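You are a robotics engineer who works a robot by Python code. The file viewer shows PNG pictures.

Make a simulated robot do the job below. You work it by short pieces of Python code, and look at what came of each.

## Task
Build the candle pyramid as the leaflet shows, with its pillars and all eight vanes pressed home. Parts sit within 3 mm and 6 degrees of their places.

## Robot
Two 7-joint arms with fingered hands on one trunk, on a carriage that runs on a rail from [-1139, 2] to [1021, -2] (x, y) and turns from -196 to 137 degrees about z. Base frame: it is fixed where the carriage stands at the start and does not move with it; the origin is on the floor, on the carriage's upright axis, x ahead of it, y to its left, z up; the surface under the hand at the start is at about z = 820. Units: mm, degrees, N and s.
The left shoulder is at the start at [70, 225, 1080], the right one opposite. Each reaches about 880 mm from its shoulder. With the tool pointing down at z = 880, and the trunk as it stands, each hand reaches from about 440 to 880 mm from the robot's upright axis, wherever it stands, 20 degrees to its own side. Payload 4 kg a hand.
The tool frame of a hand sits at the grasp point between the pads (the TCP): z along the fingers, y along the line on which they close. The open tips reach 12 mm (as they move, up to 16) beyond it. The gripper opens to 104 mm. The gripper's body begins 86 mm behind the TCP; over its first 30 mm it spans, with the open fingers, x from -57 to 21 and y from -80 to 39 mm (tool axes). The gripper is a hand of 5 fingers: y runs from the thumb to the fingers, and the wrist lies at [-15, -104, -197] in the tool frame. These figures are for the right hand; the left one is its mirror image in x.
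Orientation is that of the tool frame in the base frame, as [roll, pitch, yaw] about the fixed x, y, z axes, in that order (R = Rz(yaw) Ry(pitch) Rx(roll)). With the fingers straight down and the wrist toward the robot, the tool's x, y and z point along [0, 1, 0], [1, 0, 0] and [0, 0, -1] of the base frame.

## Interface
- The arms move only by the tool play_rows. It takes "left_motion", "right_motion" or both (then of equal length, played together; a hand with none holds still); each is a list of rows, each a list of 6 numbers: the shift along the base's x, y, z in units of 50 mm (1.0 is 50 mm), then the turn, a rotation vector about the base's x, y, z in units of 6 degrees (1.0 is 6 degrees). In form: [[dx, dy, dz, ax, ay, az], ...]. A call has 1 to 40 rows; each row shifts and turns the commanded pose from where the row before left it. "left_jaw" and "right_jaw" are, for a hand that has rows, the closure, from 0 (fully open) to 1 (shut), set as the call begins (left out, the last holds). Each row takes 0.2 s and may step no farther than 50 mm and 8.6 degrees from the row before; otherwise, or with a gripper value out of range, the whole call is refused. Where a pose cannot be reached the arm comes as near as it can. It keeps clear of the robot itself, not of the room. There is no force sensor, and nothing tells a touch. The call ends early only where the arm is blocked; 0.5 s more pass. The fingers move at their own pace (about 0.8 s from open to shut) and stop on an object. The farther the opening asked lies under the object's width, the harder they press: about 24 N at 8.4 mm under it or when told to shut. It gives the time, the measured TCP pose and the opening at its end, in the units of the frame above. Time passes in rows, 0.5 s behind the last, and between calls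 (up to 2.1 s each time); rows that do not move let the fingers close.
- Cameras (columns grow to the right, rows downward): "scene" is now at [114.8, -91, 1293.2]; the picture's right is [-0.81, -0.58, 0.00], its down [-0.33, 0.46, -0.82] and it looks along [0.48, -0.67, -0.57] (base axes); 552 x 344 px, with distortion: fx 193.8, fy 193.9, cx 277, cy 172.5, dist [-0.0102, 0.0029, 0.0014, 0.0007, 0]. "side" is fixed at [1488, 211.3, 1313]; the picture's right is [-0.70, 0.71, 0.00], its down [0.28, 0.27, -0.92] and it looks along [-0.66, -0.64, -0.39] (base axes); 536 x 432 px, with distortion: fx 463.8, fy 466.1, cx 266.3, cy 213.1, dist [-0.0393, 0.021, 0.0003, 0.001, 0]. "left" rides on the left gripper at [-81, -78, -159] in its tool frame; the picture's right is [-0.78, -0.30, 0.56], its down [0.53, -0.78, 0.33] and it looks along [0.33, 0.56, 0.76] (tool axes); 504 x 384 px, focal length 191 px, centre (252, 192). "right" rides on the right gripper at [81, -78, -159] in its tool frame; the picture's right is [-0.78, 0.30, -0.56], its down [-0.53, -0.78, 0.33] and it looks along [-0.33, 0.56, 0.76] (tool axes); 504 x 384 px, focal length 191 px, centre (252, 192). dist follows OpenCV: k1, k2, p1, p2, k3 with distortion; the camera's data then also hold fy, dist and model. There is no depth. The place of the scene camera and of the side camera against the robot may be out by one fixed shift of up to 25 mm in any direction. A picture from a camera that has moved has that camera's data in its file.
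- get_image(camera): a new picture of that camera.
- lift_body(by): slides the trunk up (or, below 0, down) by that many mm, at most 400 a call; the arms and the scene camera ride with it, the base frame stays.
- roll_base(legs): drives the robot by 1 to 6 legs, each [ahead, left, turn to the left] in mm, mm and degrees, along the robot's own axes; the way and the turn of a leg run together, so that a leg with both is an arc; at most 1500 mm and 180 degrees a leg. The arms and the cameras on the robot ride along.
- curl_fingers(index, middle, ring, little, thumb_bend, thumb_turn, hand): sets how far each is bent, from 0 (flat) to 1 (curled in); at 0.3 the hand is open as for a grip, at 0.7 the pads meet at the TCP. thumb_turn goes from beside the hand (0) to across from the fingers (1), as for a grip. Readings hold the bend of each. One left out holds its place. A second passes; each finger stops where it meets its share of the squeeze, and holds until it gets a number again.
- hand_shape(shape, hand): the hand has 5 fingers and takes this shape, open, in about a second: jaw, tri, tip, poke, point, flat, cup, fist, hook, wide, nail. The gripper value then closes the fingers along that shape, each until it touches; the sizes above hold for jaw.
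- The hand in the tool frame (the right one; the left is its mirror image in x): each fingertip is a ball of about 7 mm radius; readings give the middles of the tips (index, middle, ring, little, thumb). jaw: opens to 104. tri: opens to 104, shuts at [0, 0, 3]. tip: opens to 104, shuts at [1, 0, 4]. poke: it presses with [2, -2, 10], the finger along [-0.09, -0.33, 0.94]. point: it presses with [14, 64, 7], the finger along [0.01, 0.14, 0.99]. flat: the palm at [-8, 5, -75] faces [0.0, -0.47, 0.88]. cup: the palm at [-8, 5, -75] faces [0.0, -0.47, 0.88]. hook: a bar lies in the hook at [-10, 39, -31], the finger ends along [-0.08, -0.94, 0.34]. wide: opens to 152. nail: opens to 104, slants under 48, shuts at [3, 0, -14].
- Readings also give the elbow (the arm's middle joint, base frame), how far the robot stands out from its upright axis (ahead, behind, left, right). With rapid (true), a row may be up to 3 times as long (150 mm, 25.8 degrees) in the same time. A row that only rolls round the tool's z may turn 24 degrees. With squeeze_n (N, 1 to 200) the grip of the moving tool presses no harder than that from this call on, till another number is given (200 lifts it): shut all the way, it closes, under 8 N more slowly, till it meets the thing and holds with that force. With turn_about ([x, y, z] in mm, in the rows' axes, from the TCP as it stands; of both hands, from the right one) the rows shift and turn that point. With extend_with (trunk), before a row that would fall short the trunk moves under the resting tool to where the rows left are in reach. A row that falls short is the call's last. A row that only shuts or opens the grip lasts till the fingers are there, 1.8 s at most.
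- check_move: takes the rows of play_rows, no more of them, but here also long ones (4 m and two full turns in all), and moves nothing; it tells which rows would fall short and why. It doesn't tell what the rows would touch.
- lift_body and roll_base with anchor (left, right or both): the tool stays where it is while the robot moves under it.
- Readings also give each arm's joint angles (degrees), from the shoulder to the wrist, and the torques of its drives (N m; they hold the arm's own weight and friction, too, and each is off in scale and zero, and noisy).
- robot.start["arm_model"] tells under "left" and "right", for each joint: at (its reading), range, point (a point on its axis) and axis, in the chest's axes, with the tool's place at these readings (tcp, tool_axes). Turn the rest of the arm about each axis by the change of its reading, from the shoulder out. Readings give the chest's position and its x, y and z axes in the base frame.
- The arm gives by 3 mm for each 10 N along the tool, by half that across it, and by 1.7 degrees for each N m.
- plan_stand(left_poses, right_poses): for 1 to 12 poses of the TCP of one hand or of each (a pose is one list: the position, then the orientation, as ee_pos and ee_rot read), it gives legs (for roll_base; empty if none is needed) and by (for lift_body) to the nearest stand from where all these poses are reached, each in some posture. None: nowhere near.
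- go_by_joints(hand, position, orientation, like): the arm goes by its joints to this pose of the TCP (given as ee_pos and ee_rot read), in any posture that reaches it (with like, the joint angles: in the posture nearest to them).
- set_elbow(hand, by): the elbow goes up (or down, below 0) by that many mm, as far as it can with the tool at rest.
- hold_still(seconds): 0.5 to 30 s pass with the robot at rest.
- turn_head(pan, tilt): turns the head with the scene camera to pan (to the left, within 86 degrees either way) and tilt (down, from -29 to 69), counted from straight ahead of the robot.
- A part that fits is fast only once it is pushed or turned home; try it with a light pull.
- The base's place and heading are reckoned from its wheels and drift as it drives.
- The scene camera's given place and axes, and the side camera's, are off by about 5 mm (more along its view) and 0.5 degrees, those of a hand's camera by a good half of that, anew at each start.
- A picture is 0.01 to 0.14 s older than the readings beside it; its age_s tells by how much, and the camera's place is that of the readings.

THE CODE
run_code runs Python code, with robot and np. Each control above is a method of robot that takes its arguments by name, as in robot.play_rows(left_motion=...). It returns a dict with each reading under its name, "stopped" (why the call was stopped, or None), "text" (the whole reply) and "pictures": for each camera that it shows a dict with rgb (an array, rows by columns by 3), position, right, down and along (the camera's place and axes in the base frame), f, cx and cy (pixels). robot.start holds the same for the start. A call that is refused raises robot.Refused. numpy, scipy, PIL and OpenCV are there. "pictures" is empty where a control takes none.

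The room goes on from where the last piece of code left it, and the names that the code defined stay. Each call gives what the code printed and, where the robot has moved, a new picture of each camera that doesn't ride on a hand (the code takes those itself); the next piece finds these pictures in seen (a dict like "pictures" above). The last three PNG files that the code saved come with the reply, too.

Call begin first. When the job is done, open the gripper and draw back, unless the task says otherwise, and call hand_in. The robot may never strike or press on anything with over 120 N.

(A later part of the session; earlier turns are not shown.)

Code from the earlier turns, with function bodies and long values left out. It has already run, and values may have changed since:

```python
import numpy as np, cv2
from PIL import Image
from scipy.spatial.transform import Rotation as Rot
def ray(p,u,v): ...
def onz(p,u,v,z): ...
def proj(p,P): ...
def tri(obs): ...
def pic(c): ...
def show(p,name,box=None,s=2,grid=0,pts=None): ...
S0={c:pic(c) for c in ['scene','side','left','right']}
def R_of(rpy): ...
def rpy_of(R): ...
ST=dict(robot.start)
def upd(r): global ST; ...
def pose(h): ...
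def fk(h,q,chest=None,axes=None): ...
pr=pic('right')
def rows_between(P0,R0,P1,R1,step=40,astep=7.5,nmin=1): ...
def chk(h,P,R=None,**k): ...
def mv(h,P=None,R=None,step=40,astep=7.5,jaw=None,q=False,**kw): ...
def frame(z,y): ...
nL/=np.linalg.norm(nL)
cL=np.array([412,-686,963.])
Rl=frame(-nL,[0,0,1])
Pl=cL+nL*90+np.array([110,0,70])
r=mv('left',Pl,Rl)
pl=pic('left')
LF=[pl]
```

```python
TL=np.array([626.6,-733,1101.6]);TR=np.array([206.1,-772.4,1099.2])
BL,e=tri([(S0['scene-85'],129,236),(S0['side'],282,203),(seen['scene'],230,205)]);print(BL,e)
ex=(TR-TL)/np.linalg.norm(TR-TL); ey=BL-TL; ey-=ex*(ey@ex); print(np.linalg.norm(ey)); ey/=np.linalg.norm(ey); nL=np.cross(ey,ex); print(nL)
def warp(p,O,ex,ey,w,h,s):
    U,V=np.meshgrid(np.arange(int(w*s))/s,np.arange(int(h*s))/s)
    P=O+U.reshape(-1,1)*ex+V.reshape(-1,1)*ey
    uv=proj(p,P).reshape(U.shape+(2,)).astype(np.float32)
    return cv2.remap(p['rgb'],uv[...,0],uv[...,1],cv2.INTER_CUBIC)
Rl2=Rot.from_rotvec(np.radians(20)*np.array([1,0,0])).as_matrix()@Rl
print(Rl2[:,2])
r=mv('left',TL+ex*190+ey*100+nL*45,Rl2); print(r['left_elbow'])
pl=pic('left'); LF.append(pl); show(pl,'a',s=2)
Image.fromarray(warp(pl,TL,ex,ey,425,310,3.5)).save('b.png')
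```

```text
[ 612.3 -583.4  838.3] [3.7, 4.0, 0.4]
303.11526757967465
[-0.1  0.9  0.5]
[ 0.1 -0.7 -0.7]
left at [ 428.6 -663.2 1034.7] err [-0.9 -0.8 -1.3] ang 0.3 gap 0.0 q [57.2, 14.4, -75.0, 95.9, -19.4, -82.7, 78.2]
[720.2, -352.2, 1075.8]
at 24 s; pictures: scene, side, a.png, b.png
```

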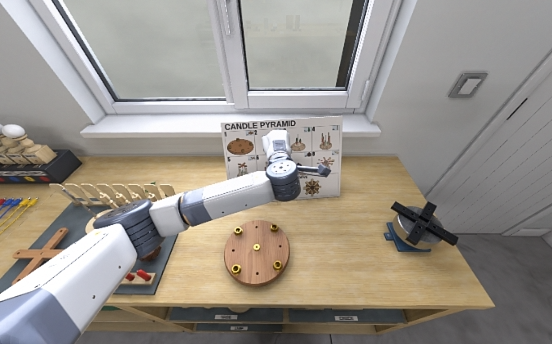

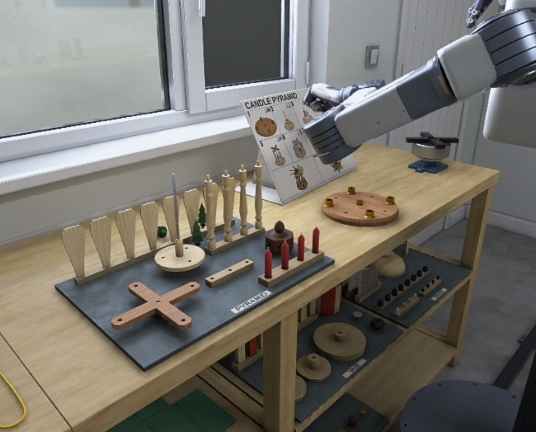

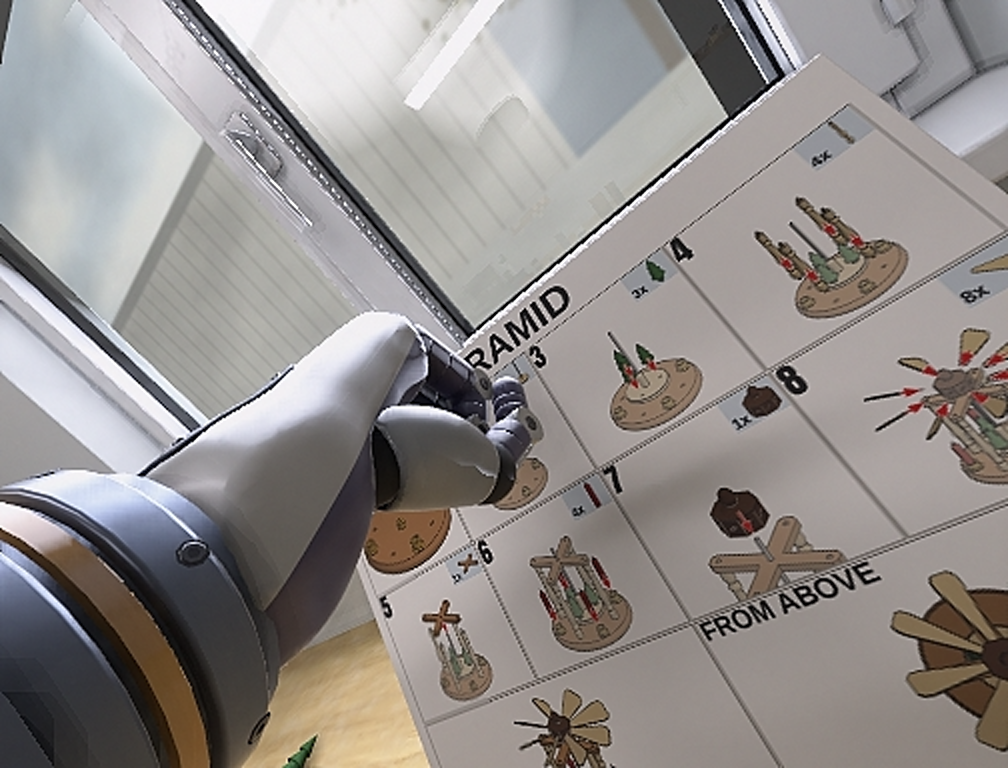

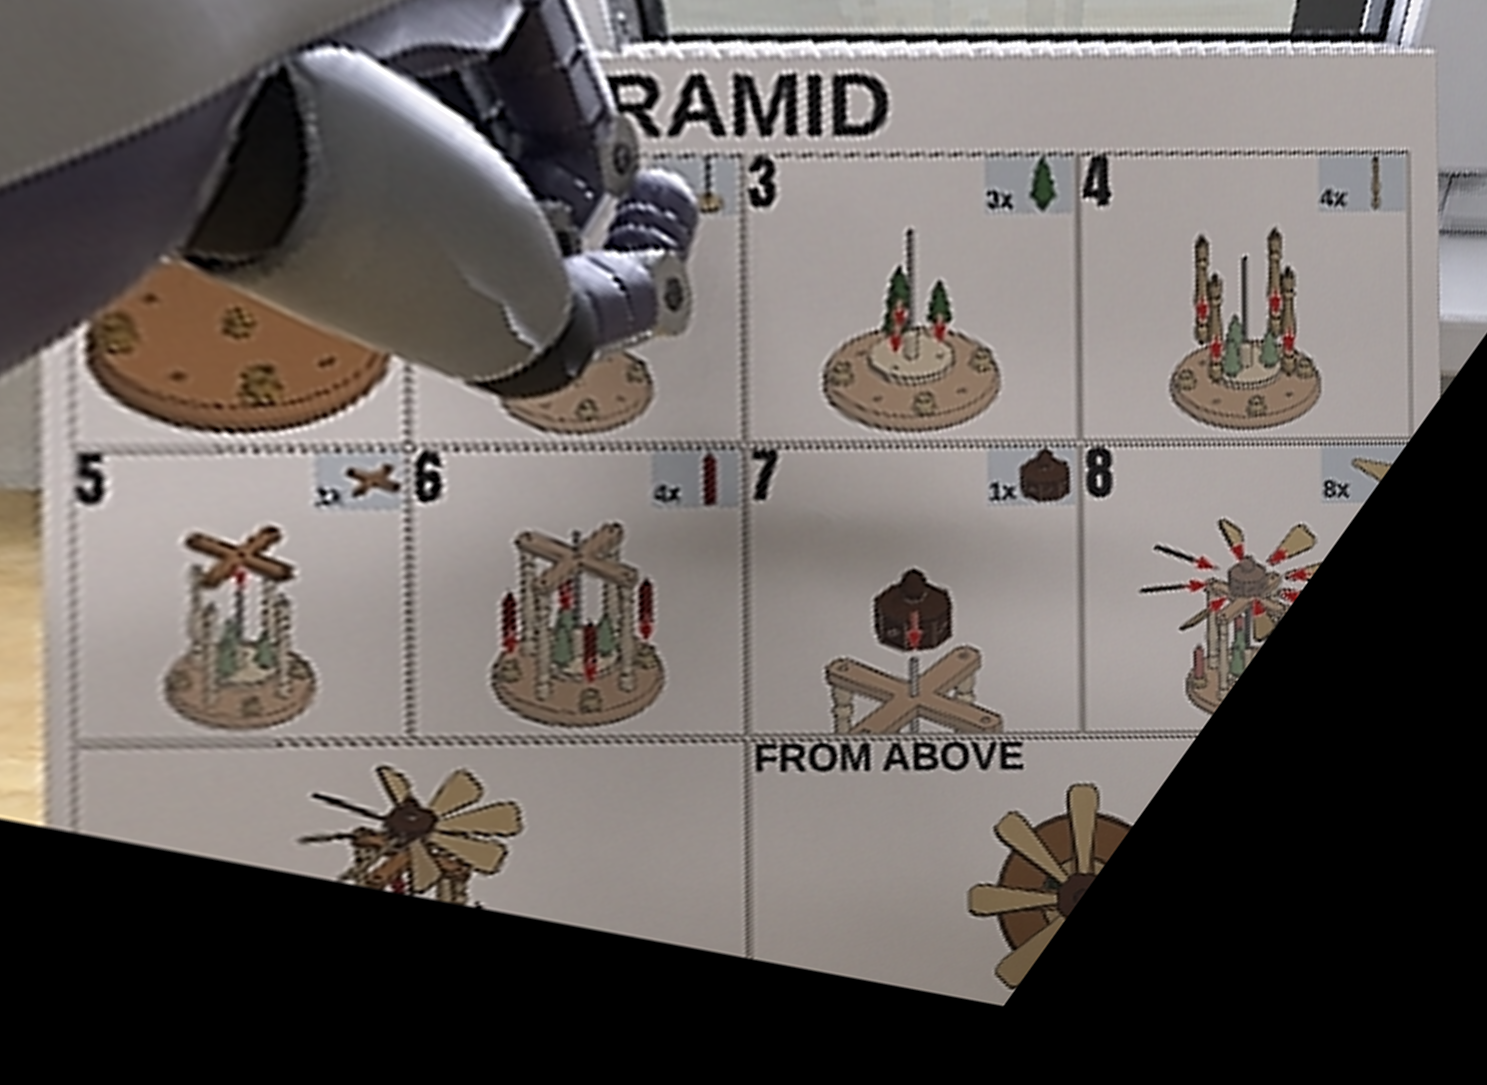

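```python
Rl3=Rot.from_rotvec(np.radians(12)*np.array([1,0,0])).as_matrix()@Rl2
r=mv('left',TL+ex*225+ey*175+nL*40,Rl3); print(r['left_elbow'])
pl=pic('left'); LF.append(pl)
Image.fromarray(warp(pl,TL+ex*200+ey*110,ex,ey,225,200,5)).save('a.png')
r=mv('left',TL+ex*90+ey*170+nL*50,Rl3); print(r['left_elbow'])
pl=pic('left'); LF.append(pl)
Image.fromarray(warp(pl,TL+ex*0+ey*110,ex,ey,325,200,4.5)).save('b.png')
```

```text
left at [ 393.8 -632.1  967.3] err [ 1.8  0.9 -0.9] ang 0.2 gap 0.0 q [53.4, 8.8, -75.2, 91.8, -12.9, -85.4, 76.4]
[691.1, -347.2, 1052.1]
left at [ 524.5 -614.9  978.6] err [-1.3 -0.7  0.4] ang 0.4 gap 0.0 q [50.6, 30.8, -71.6, 110.3, -8.6, -81.1, 75.1]
[816.6, -303.5, 1063.0]
at 27 s; pictures: scene, side, a.png, b.png
```

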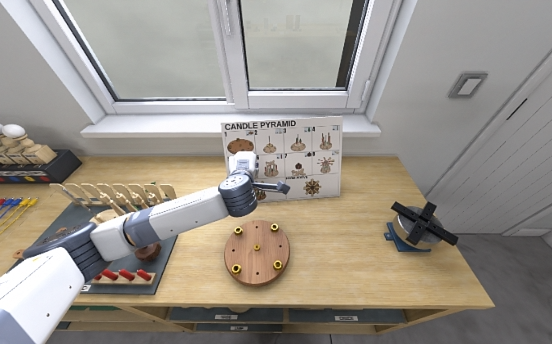

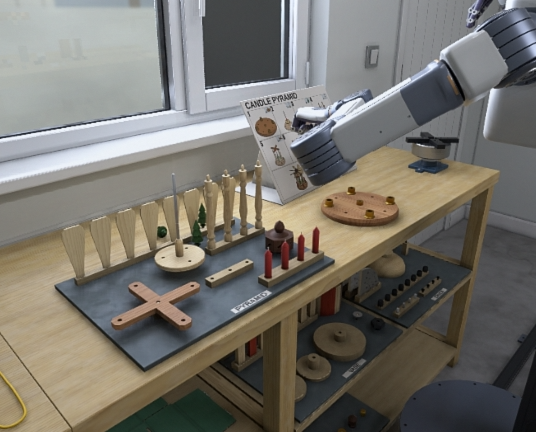

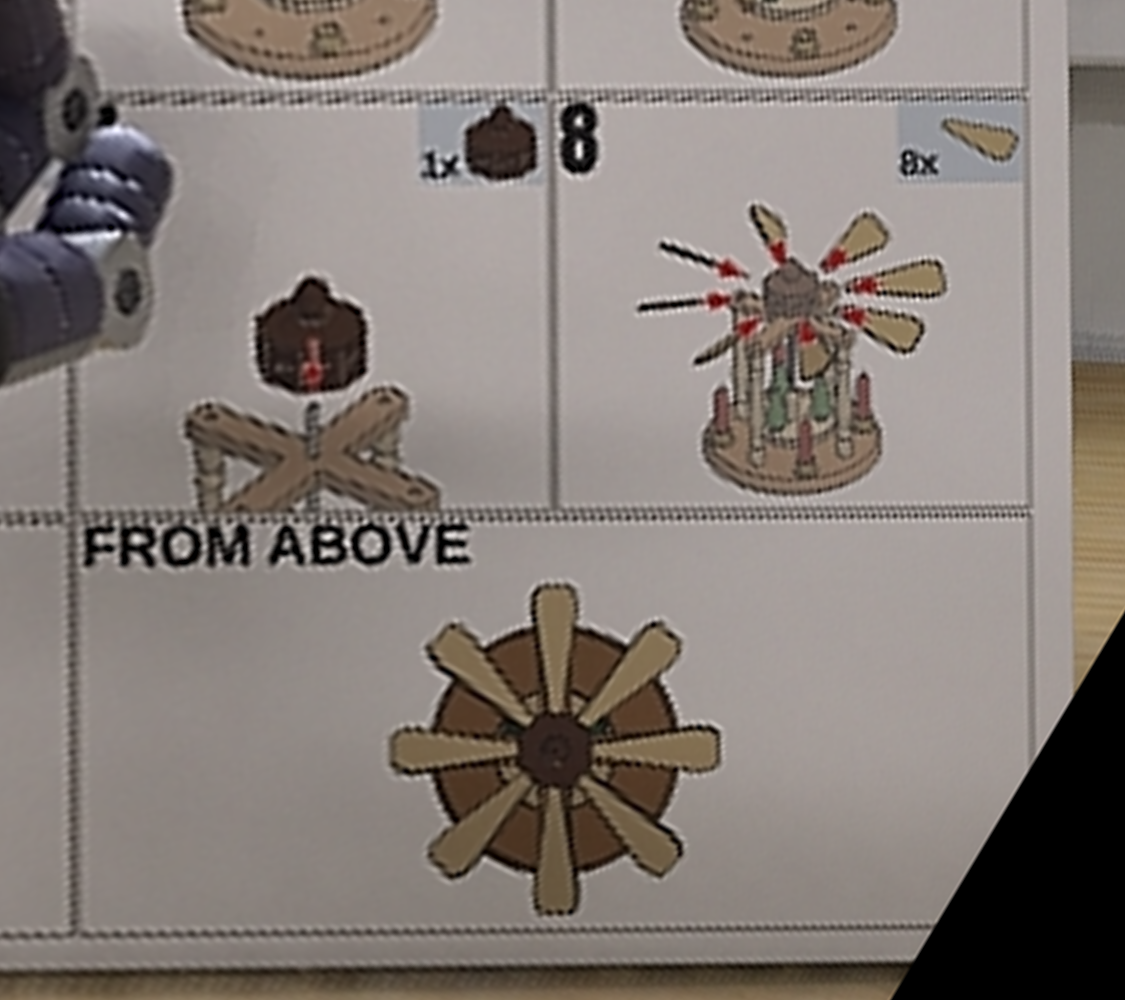

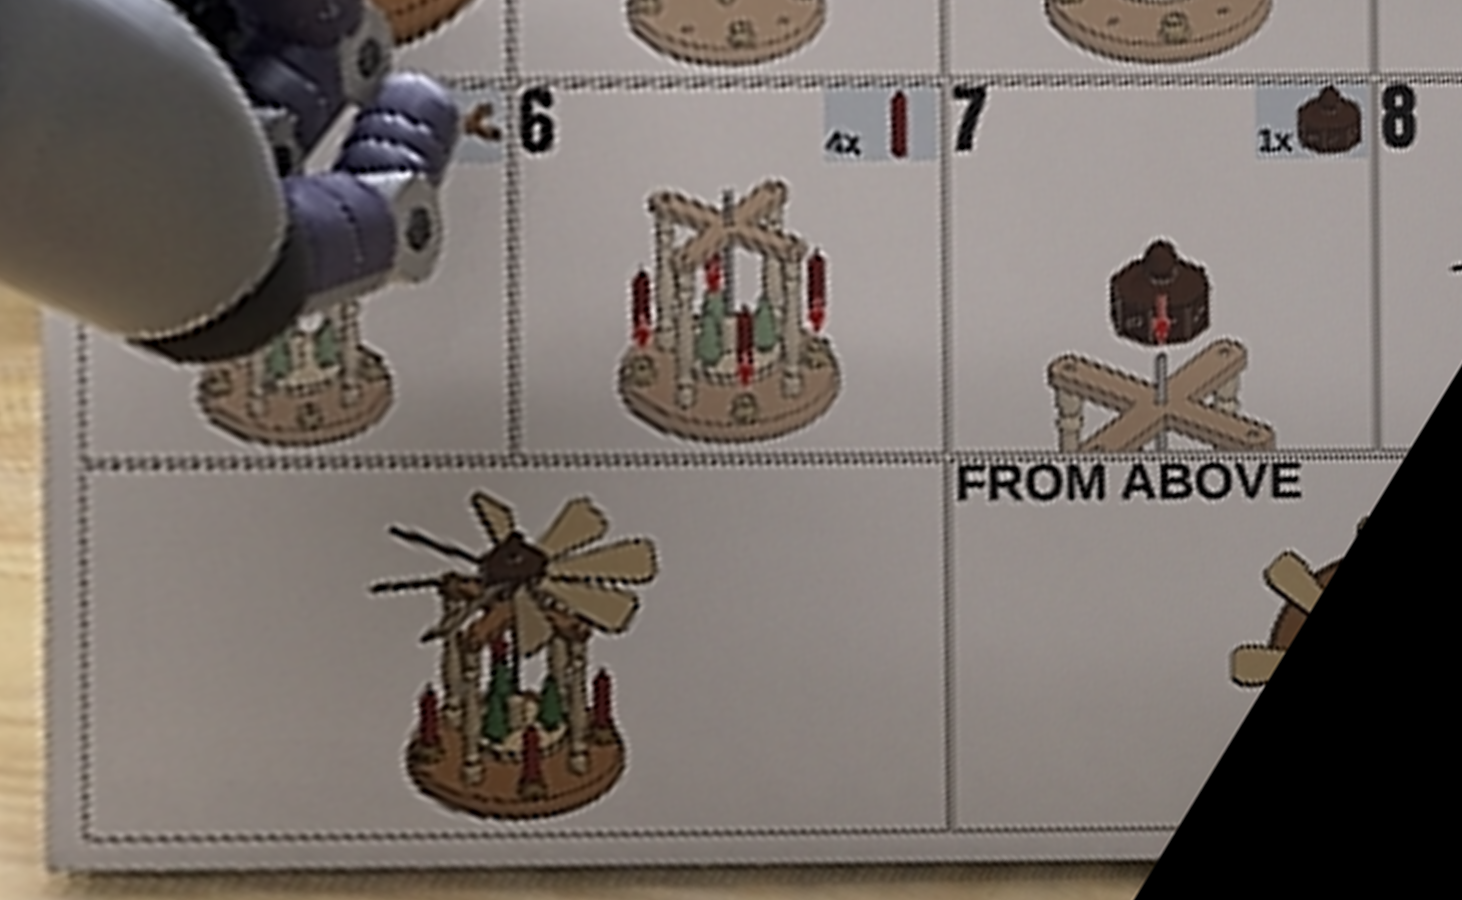

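```python
r=mv('left',[560,-540,1100])
r=upd(robot.lift_body(by=90))
Rd=frame([0,0,-1],[0,-1,0])
def Rz(a): return Rot.from_euler('z',a,degrees=True).as_matrix()
def Rx(a): return Rot.from_euler('x',a,degrees=True).as_matrix()
def Ry(a): return Rot.from_euler('y',a,degrees=True).as_matrix()
V=[]
def snap(c='left',wait=True):
    r=robot.get_image(camera=c); p=r['pictures'][c]
    if c in('left','right'):
        p['P'],p['R']=pose(c); p['q']=ST[c+'_joint angles']
    p['cam']=c; p['id']=len(V); V.append(p); return p
r=mv('left',[600,-500,960],Rx(-15)@Rd); print(r['left_elbow'])
p=snap(); show(p,'a',s=2.5,grid=20)
print(robot.get_image(camera='left').keys())
```

```text
left at [ 558.1 -539.8 1099.7] err [-1.9  0.2 -0.3] ang 0.1 gap 0.0 q [57.7, 37.9, -63.0, 133.1, 5.1, -99.3, 68.1]
left at [ 600.6 -500.7  961. ] err [ 0.6 -0.7  1. ] ang 0.1 gap 0.0 q [35.9, 49.9, -71.0, 121.9, -1.3, -70.0, 78.3]
[903.9, -213.0, 1157.4]
dict_keys(['stopped', 'text', 'taken', 'pictures'])
at 32 s; pictures: scene, side, a.png
```

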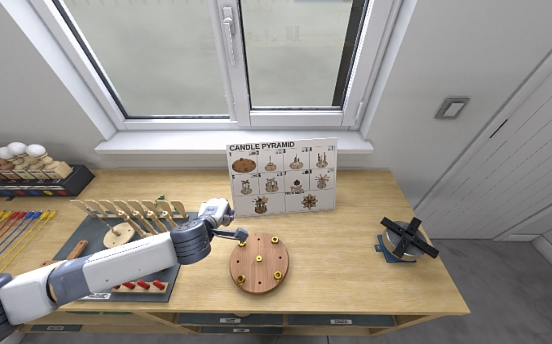

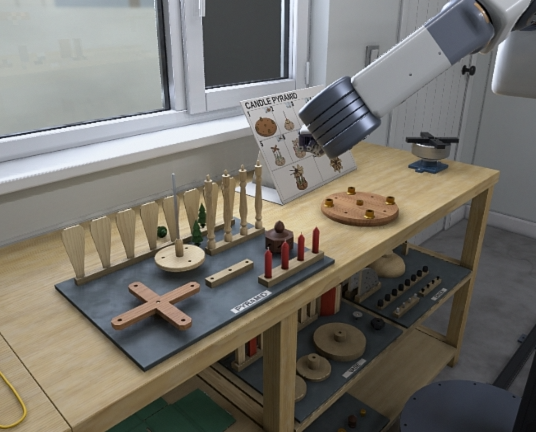

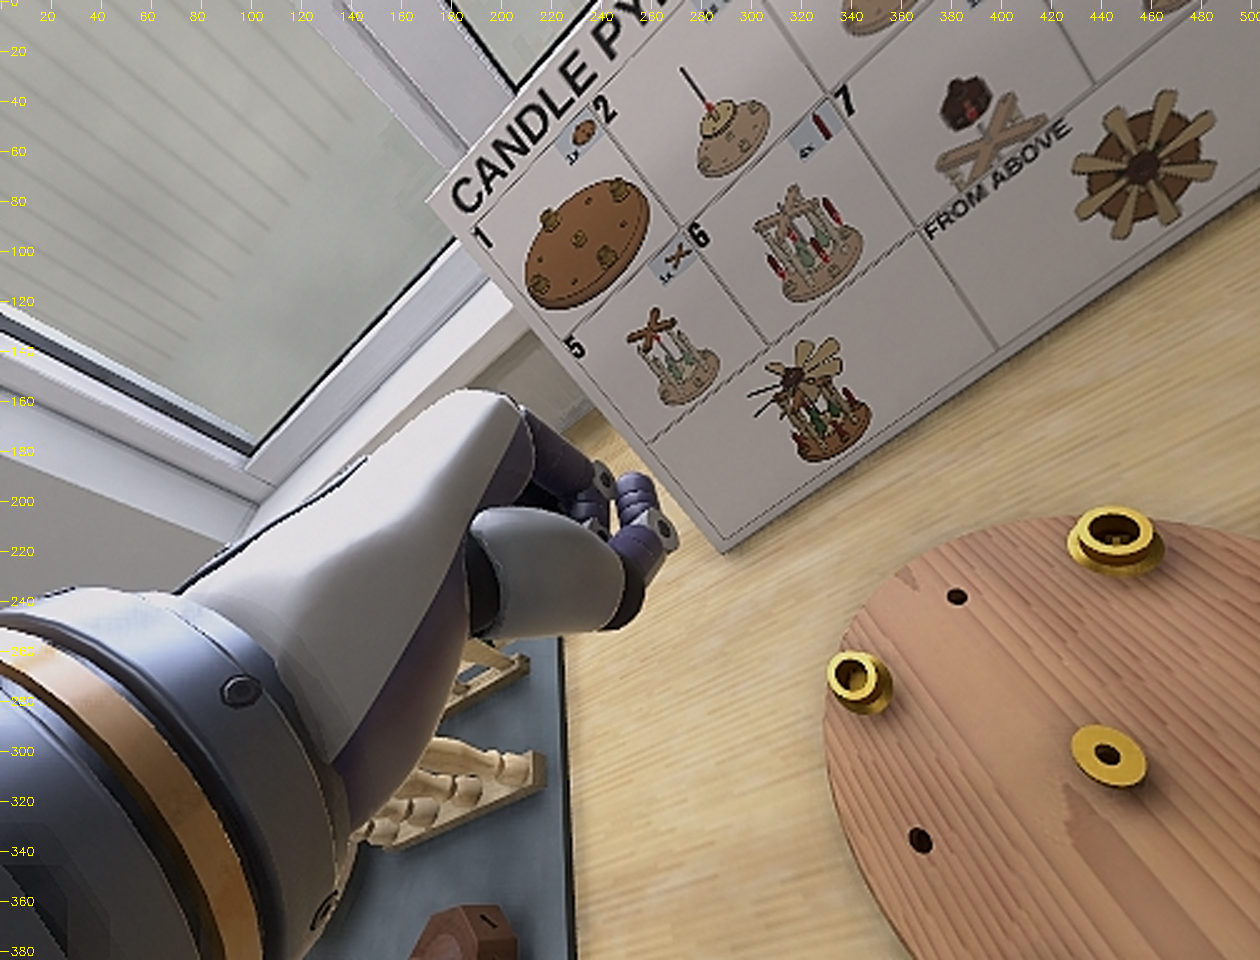

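```python
cal=[]
B0=np.array([493,-414,857.])
def campose(h,R,P):
    c=np.array([-81,-78,-159.]) if h=='left' else np.array([81,-78,-159.])
    return P+R@c
def look_pose(h,T,R,dist,uv=(370,200)):
    sx=1 if h=='left' else -1
    rt=np.array([-0.7761,-0.2966*sx,0.5566*sx]); dn=np.array([0.5348*sx,-0.7772,0.3315]); al=np.array([0.3343*sx,0.555,0.7618])
    d=al+rt*(uv[0]-252)/191.3+dn*(uv[1]-192)/191.3; d/=np.linalg.norm(d)
    return np.array(T,float)-R@(d*dist+np.array([-81*sx,-78,-159.]))
plan=[(Rd,270,(350,240)),(Rz(-30)@Rd,270,(350,220)),(Rz(-60)@Rd,280,(350,220)),(Rz(-60)@Rx(15)@Rd,270,(350,150)),(Rz(-30)@Rx(20)@Rd,280,(330,130)),(Rz(10)@Rx(20)@Rd,280,(350,160)),(Rz(25)@Rd,280,(350,220)),(Rx(-15)@Rd,290,(350,270))]
for R,d,uv in plan:
    P=look_pose('left',B0,R,d,uv); print(P, chk('left',P,R)[:90].replace('\n',' | '))
```

```text
[ 557.4 -443.2  963. ] every row is in reach | left fingertips at the last pose, as now bent (base frame): [[552.0,
[ 555.5 -460.6  959. ] every row is in reach | left fingertips at the last pose, as now bent (base frame): [[554.0,
[ 526.  -484.2  968.7] every row is in reach | left fingertips at the last pose, as now bent (base frame): [[529.0,
[ 586.9 -502.5  940.2] every row is in reach | left fingertips at the last pose, as now bent (base frame): [[577.0,
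[ 629.7 -416.4  944.8] every row is in reach | left fingertips at the last pose, as now bent (base frame): [[619.0,
[ 606.2 -372.7  955.5] every row is in reach | left fingertips at the last pose, as now bent (base frame): [[604.0,
[ 565.8 -387.2  968.7] every row is in reach | left fingertips at the last pose, as now bent (base frame): [[559.0,
[ 536.4 -436.1  995.2] every row is in reach | left fingertips at the last pose, as now bent (base frame): [[531.0,
at 32 s; pictures: scene, side
```

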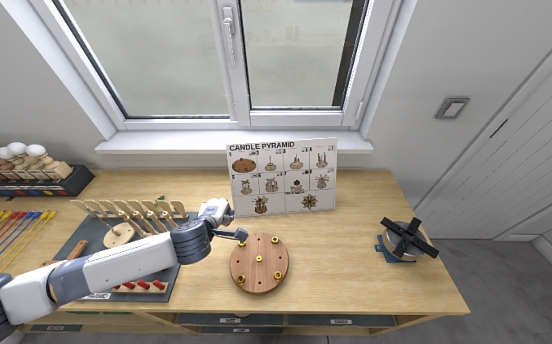

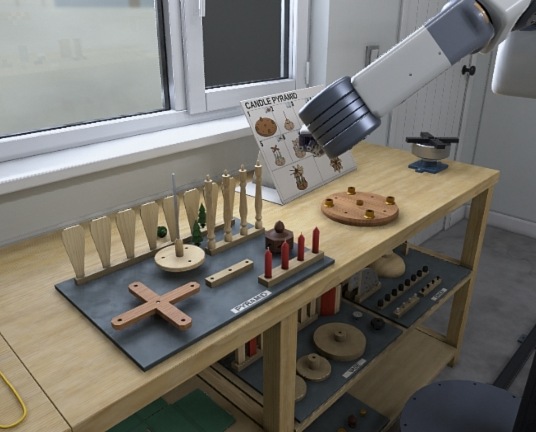

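```python
ims=[]
for R,d,uv in plan:
    P=look_pose('left',B0,R,d,uv); r=mv('left',P,R); print('  elbow',r['left_elbow'])
    if r.get('stopped'): break
    upd(robot.hold_still(seconds=0.5)); print('  ',ST['left_ee_pos'],ST['left_ee_rot'])
    p=snap(); cal.append(p); ims.append(show(p,None,s=1))
Image.fromarray(np.vstack([np.hstack(ims[:4]),np.hstack(ims[4:])])).save('a.png')
```

```text
left at [ 559.  -440.8  963.4] err [1.6 2.4 0.4] ang 0.1 gap 0.0 q [39.3, 43.7, -71.4, 126.7, 15.0, -85.2, 74.6]
  elbow [878.1, -238.2, 1147.2]
   [559.2, -441.2, 963.4] [-179.9, -0.1, 0.0]
left at [ 553.6 -461.4  958.4] err [-1.9 -0.8 -0.6] ang 0.1 gap 0.0 q [46.3, 50.5, -75.0, 120.6, 31.6, -58.3, 45.1]
  elbow [904.9, -238.4, 1187.9]
   [553.6, -461.6, 958.6] [-180.0, 0.0, -29.9]
left at [ 526.4 -485.2  970. ] err [ 0.4 -1.   1.3] ang 0.2 gap 0.0 q [59.1, 47.5, -82.6, 109.1, 63.9, -45.1, 2.2]
  elbow [894.0, -282.5, 1216.4]
   [526.5, -485.3, 970.0] [180.0, -0.1, -60.1]
left at [ 585.9 -502.6  938.4] err [-1.  -0.1 -1.8] ang 0.4 gap 0.0 q [62.9, 44.7, -85.5, 98.6, 71.1, -56.8, -6.0]
  elbow [879.7, -299.0, 1231.7]
   [585.7, -502.3, 938.5] [-164.8, 0.2, -60.1]
left at [ 630.4 -414.4  947. ] err [0.7 2.  2.2] ang 0.3 gap 0.0 q [56.8, 57.0, -84.0, 119.2, 53.1, -65.6, 36.6]
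  elbow [932.7, -238.8, 1232.6]
   [630.4, -414.6, 947.1] [-160.2, 0.0, -30.0]
left at [ 606.6 -372.4  954.7] err [ 0.4  0.3 -0.8] ang 0.3 gap 0.0 q [51.4, 53.6, -82.3, 129.1, 40.2, -84.6, 86.2]
  elbow [918.1, -238.5, 1209.7]
   [606.6, -373.4, 955.6] [-160.2, -0.1, 9.9]
left at [ 564.5 -387.7  968.1] err [-1.3 -0.5 -0.6] ang 0.3 gap 0.0 q [47.8, 39.0, -87.0, 132.0, 15.0, -108.2, 108.7]
  elbow [854.0, -273.1, 1158.7]
   [564.9, -387.5, 967.9] [-179.9, -0.2, 25.1]
left at [ 536.5 -435.2  996.2] err [0.1 0.9 1. ] ang 0.1 gap 0.0 q [56.2, 42.3, -97.2, 133.3, -0.7, -90.5, 95.1]
  elbow [872.0, -288.7, 1192.1]
   [536.8, -435.4, 996.4] [165.0, 0.2, 0.1]
at 46 s; pictures: scene, side
```

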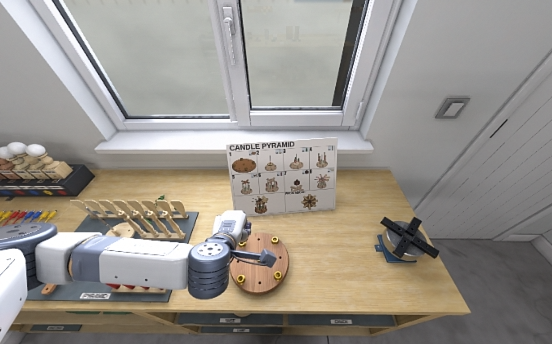

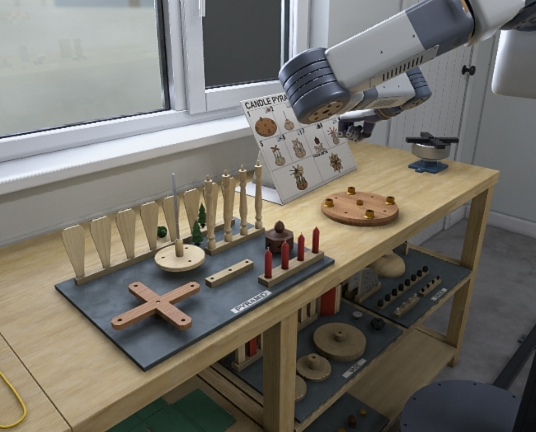

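View /workdir/runs/start0/a.png

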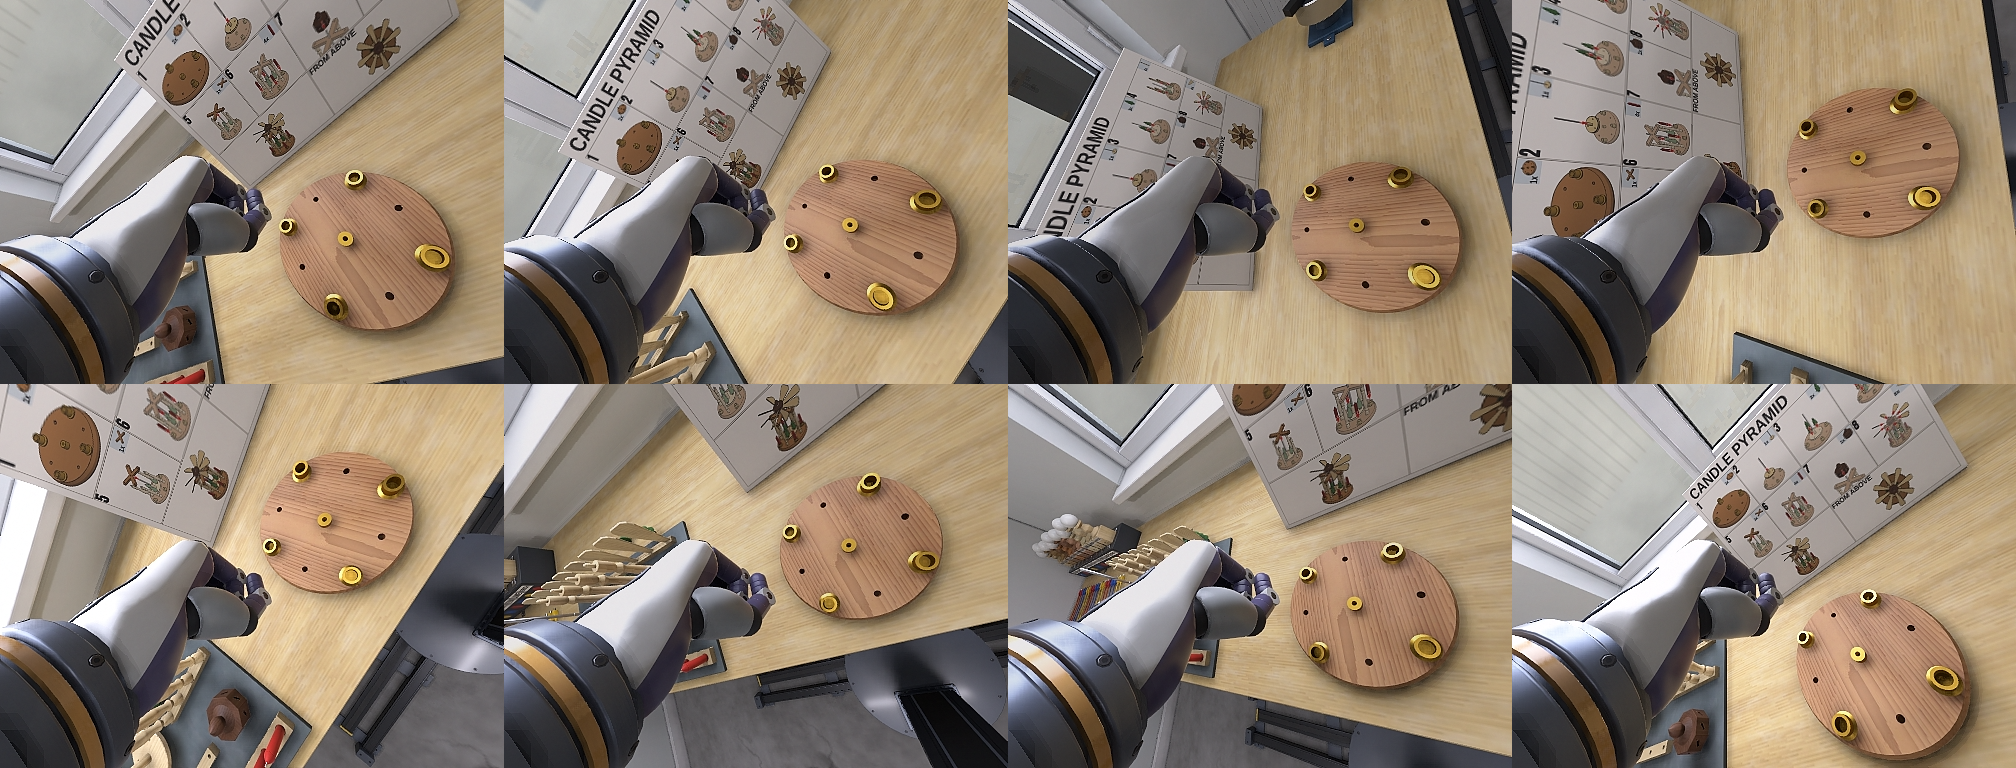

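```python
from scipy.optimize import least_squares
def gray(p): return cv2.cvtColor(p['rgb'],cv2.COLOR_RGB2GRAY).astype(float)
def blob(p,u,v,rad=6,frac=0.5):
    g=gray(p)
    for it in range(2):
        x0,y0=int(round(u))-rad,int(round(v))-rad
        if x0<0 or y0<0 or x0+2*rad+1>g.shape[1] or y0+2*rad+1>g.shape[0]: return None
        w=g[y0:y0+2*rad+1,x0:x0+2*rad+1]
        bg=np.percentile(w,70); lo=w.min()
        m=np.clip((bg-w)/(bg-lo+1e-6),0,1); 
        lab,n=__import__('scipy.ndimage',fromlist=['x']).label(m>0.3)
        k=lab[np.unravel_index(np.argmin(w+0.0),w.shape)]
        W=np.clip((m-0.25)/0.5,0,1)*(lab==k)
        Y,X=np.mgrid[:W.shape[0],:W.shape[1]]
        u=x0+(W*X).sum()/W.sum(); v=y0+(W*Y).sum()/W.sum()
    return u,v,W.sum()
p=cal[0]
H0=[onz(p,*uv,850) for uv in [(316,199),(399,208),(390,296),(302,267)]]+[onz(p,345,239,858)]
obs=[]
for it in range(2):
    obs=[]
    for j,X in enumerate(H0):
        o=[]
        for i,p in enumerate(cal):
            u,v=proj(p,X)[0]; b=blob(p,u,v,6 if j<4 else 4); o.append((p,b[0],b[1])); obs.append((i,j,b[0],b[1]))
        H0[j],e=tri(o)
        if it: print(H0[j],e)
# SIFT tracks
mask=np.ones((384,504),np.uint8)*255
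cv2.fillPoly(mask,[np.array([[0,225],[70,225],[180,145],[215,150],[275,190],[275,225],[250,260],[195,262],[140,384],[0,384]])],0)
MASKL=mask
sift=cv2.SIFT_create(1500,contrastThreshold=0.02,enable_precise_upscale=True)
def tracks(views,mask,thr=3.0):
    F=[sift.detectAndCompute(cv2.cvtColor(p['rgb'],cv2.COLOR_RGB2GRAY),mask) for p in views]
    par={}
    def f(a):
        while par.setdefault(a,a)!=a: a=par[a]
        return a
    bf=cv2.BFMatcher()
    for i in range(len(views)):
        for j in range(i):
            for m,n in bf.knnMatch(F[i][1],F[j][1],k=2):
                if m.distance<0.75*n.distance:
                    a=F[i][0][m.queryIdx].pt;b=F[j][0][m.trainIdx].pt
                    X,e=tri([(views[i],*a),(views[j],*b)])
                    if max(e)<thr and 800<X[2]<1150: par[f((i,)+a)]=f((j,)+b)
    T={}
    for a in list(par): T.setdefault(f(a),[]).append(a)
    return [t for t in T.values() if len(t)>=3 and len(set(a[0] for a in t))==len(t)]
T=tracks(cal,mask); print(len(T))
```

```text
[ 507.2 -489.2  844.5] [0.7, 0.5, 1.4, 1.6, 1.0, 1.4, 0.3, 1.3]
[ 429.4 -425.1  843.6] [0.7, 0.7, 1.5, 1.9, 1.4, 1.6, 0.2, 1.3]
[ 493.5 -347.2  842.4] [0.8, 0.9, 1.4, 1.6, 1.2, 1.6, 0.1, 1.3]
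[ 571.5 -411.6  843.6] [0.7, 0.7, 1.4, 1.6, 0.9, 1.5, 0.2, 1.5]
[ 500.3 -418.4  853. ] [0.8, 0.7, 1.2, 1.7, 1.1, 1.5, 0.1, 1.5]
123
at 46 s; pictures: none, as the robot has not moved
```

```python
def camR(p):
    M=np.stack([p['right'],p['down'],p['along']],1); U,_,Vt=np.linalg.svd(M); return U@Vt
def bundle(views,obs,X0,wts,fitk=False,sp=0.4,sr=0.1,m0=None):
    nv=len(views); npt=len(X0); obs=np.array(obs); I=obs[:,0].astype(int);J=obs[:,1].astype(int)
    R0=np.array([camR(p) for p in views]); C0=np.array([p['position'] for p in views])
    def res(x):
        m=x[:9]; dv=x[9:9+6*nv].reshape(nv,6); X=x[9+6*nv:].reshape(npt,3)
        Rm=Rot.from_rotvec(np.radians(m[3:6])).as_matrix()
        Rv=Rot.from_rotvec(np.radians(dv[:,3:])).as_matrix()
        R=Rv@R0@Rm; C=C0+R0@m[:3]+dv[:,:3]
        Y=np.einsum('nij,ni->nj',R[I],X[J]-C[I])
        uv=Y[:,:2]/Y[:,2:]*(191.3+m[6])+np.array([251.5+m[7],191.5+m[8]])
        return np.r_[((uv-obs[:,2:])*wts[:,None]).ravel(),(dv/np.array([sp]*3+[sr]*3)).ravel(),m[:3]/4,m[3:6]/0.5,m[6:]/(2 if fitk else 0.01)]
    x=np.r_[np.zeros(9+6*nv),np.array(X0).ravel()]
    s=least_squares(res,x,loss='soft_l1',x_scale='jac')
    rr=res(s.x)[:2*len(obs)].reshape(-1,2)/wts[:,None]
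    cov=np.linalg.inv(s.jac.T@s.jac)
    return s.x[:9],s.x[9:9+6*nv].reshape(nv,6),s.x[9+6*nv:].reshape(npt,3),rr,np.sqrt(np.diag(cov))[:9]
ob=list(obs); X0=list(H0); w=[1/0.15]*len(obs)
for t in T:
    X,e=tri([(cal[a[0]],a[1],a[2]) for a in t])
    for a in t: ob.append((a[0],len(X0),a[1],a[2])); w.append(1/0.35)
    X0.append(X)
w=np.array(w)
np.set_printoptions(precision=2)
for fk_ in (False,True):
    m,dv,X,rr,sd=bundle(cal,ob,X0,w,fk_)
    print('m',m,'sd',sd);print(dv);print(X[:5]);print(np.sqrt((rr[:40]**2).mean()),np.median(np.abs(rr[40:])))
```

```text
m [-0.15 -0.45  0.78 -0.14  0.32 -0.04  0.   -0.    0.  ] sd [0.87 0.65 1.15 0.16 0.13 0.22 0.01 0.01 0.01]
[[-0.1   0.44  0.01  0.03 -0.14  0.04]
 [ 0.26 -1.22 -0.45  0.07 -0.05 -0.05]
 [ 0.15  0.28 -0.03  0.05  0.   -0.03]
 [ 0.08  0.05 -1.06 -0.07 -0.14  0.08]
 [-0.13 -0.13  0.1  -0.12  0.18 -0.  ]
 [-0.2  -0.14 -0.02 -0.04  0.09  0.04]
 [ 0.08  0.55  0.39  0.02 -0.06  0.01]
 [-0.12 -0.35  0.7  -0.01  0.05 -0.1 ]]
[[ 506.58 -489.34  839.63]
 [ 427.89 -424.65  839.31]
 [ 492.72 -346.01  839.29]
 [ 571.31 -410.73  839.87]
 [ 499.62 -417.73  849.33]]
0.06114984724996894 0.10757300880987941
m [-0.47 -0.35 -0.21 -0.08  0.27 -0.02  0.55 -0.22  0.07] sd [1.02 0.83 1.43 0.17 0.14 0.22 0.45 0.36 0.32]
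[[-0.1   0.49 -0.    0.02 -0.14  0.05]
 [ 0.26 -1.21 -0.42  0.07 -0.05 -0.05]
 [ 0.15  0.33 -0.03  0.05 -0.   -0.04]
 [ 0.05  0.05 -1.06 -0.05 -0.14  0.06]
 [-0.09 -0.19  0.09 -0.1   0.19 -0.01]
 [-0.22 -0.13 -0.   -0.02  0.11  0.05]
 [ 0.07  0.51  0.38  0.02 -0.06  0.02]
 [-0.12 -0.34  0.61 -0.04  0.04 -0.09]]
[[ 506.55 -489.08  840.9 ]
 [ 428.12 -424.57  840.42]
 [ 492.8  -346.14  840.17]
 [ 571.15 -410.8   840.88]
 [ 499.65 -417.72  850.34]]
0.0632984280700141 0.10807259416773718
at 46 s; pictures: none, as the robot has not moved
```

```python
m,dv,X,rr,sd=bundle(cal,ob,X0,w,False); MOUNT={'left':m.copy(),'right':np.zeros(9)}
MAP0=dict(X=X.copy(),ob=ob,dv=dv.copy())
def fix(p,m=None,dv=None):
    q=dict(p); m=MOUNT[p['cam']] if m is None else m
    R0=camR(p); R=R0@Rot.from_rotvec(np.radians(m[3:6])).as_matrix(); C=np.array(p['position'])+R0@m[:3]
    if dv is not None: R=Rot.from_rotvec(np.radians(dv[3:])).as_matrix()@R; C=C+dv[:3]
    q.update(position=C,right=R[:,0],down=R[:,1],along=R[:,2],f=191.3+m[6],cx=251.5+m[7],cy=191.5+m[8],raw=p); return q
r=mv('left',[560,-470,1170],Rz(-20)@Rd)
r=upd(robot.lift_body(by=40))
r=upd(robot.roll_base(legs=[[0,320,0]]))
print(r['text'])
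p=snap(); show(p,'a',s=2.5,grid=20)
```

```text
left at [ 559.  -468.5 1167. ] err [-1.   1.5 -3. ] ang 0.2 gap 0.0 q [83.6, 52.9, -78.1, 131.2, 60.1, -77.3, 59.0]
time: 51.6
left_ee_pos: [883.1, -471.4, 1207.5]
left_ee_rot: [179.9, 0.0, -20.0]
left_finger_gap: 0.0
left_shape: fist
left_bend: [1.0, 1.0, 1.0, 1.0, 0.86, 0.85]
left_fingertips: [[-5.0, -5.6, -57.5], [10.4, -7.4, -58.1], [24.7, -9.2, -61.5], [36.7, -9.9, -66.7], [-20.6, 17.3, -19.9]]
left_joint angles: [83.9, 52.9, -78.7, 131.2, 60.0, -77.3, 59.2]
left_joint torques: [15.67, -0.47, 5.02, -1.43, -0.92, 0.5, 0.31]
left_elbow: [1235.6, -288.1, 1360.2]
right_ee_pos: [248.5, -374.6, 1407.3]
right_ee_rot: [179.9, 0.1, 0.4]
right_finger_gap: 103.7
right_shape: jaw
right_bend: [0.3, 0.3, 0.3, 0.3, 0.3, 0.97]
right_fingertips: [[6.9, 57.7, 3.4], [-11.0, 59.4, 3.5], [-27.5, 58.7, 0.6], [-43.2, 57.4, -18.8], [-0.2, -59.3, 1.7]]
right_joint angles: [9.3, 79.6, 46.1, 108.6, 86.7, -109.9, 11.7]
right_joint torques: [5.89, 14.63, 4.3, -1.11, -0.08, 0.77, -0.12]
right_elbow: [191.9, -98.5, 1336.1]
trunk travel left (down, up): [-878.0, 62.0]
robot x, y, heading: [749.9, -2.7, -89.7]
stands out: [517.0, 228.0, 555.0, 2111.0]
chest position: [752.2, -4.0, 1383.7]
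chest axes: [[0.0052, -1.0, -0.0005], [1.0, 0.0052, -0.0015], [0.0015, -0.0005, 1.0]]
head pan, tilt: [0.1, 45.1]
at 52 s; pictures: scene, side, a.png
```

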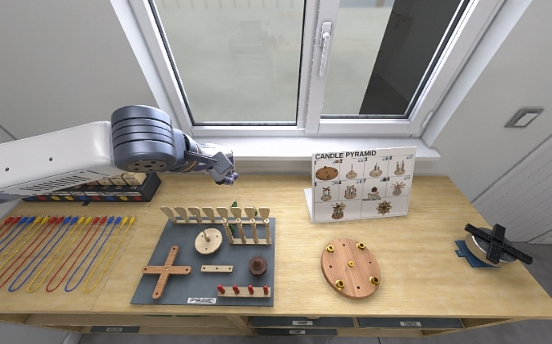

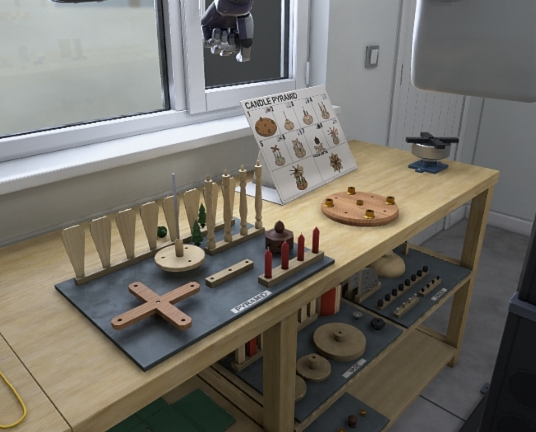

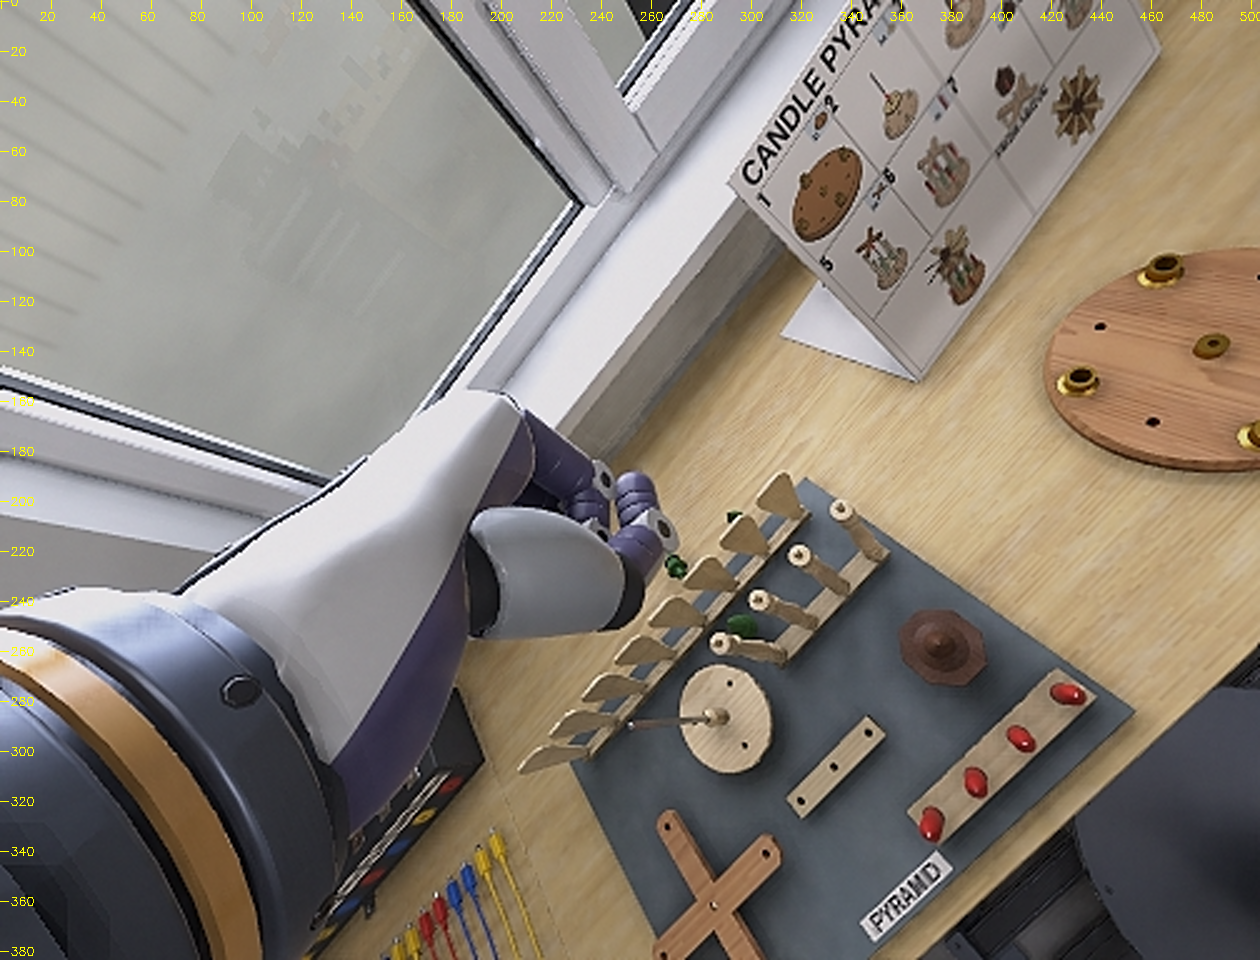

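```python
p=fix(V[-1]); sd_=seen['side']; sc=seen['scene']
print('shaft top',tri([(p,252,290),(sd_,173,173.5)]))
print('pillar top',tri([(p,335.5,203),(sd_,258.5,160)]),tri([(p,288,257),(sd_,208,174)]))
print('vane top',tri([(p,215,303),(sd_,72,227)]))
print('hub top',tri([(p,375,256),(sd_,279.5,221)]))
print('candle top',tri([(p,429,278),(sd_,316,226)]))
print('cross ctr',tri([(p,285,362),(sd_,158,302)]))
show(sd_,'a',(40,140,350,380),s=5,grid=20)
```

```text
shaft top (array([1014.96, -494.99, 1039.28]), [3.0, 3.0])
pillar top (array([ 795.65, -491.67, 1021.41]), [0.4, 0.4]) (array([ 929.47, -495.27, 1017.9 ]), [4.5, 4.5])
vane top (array([1180.46, -583.71,  949.27]), [10.4, 10.4])
hub top (array([ 821.27, -404.98,  910.09]), [1.9, 1.9])
candle top (array([ 793.22, -329.79,  912.86]), [3.3, 3.3])
cross ctr (array([1136.47, -393.07,  861.02]), [1.3, 1.3])
at 52 s; pictures: a.png
```

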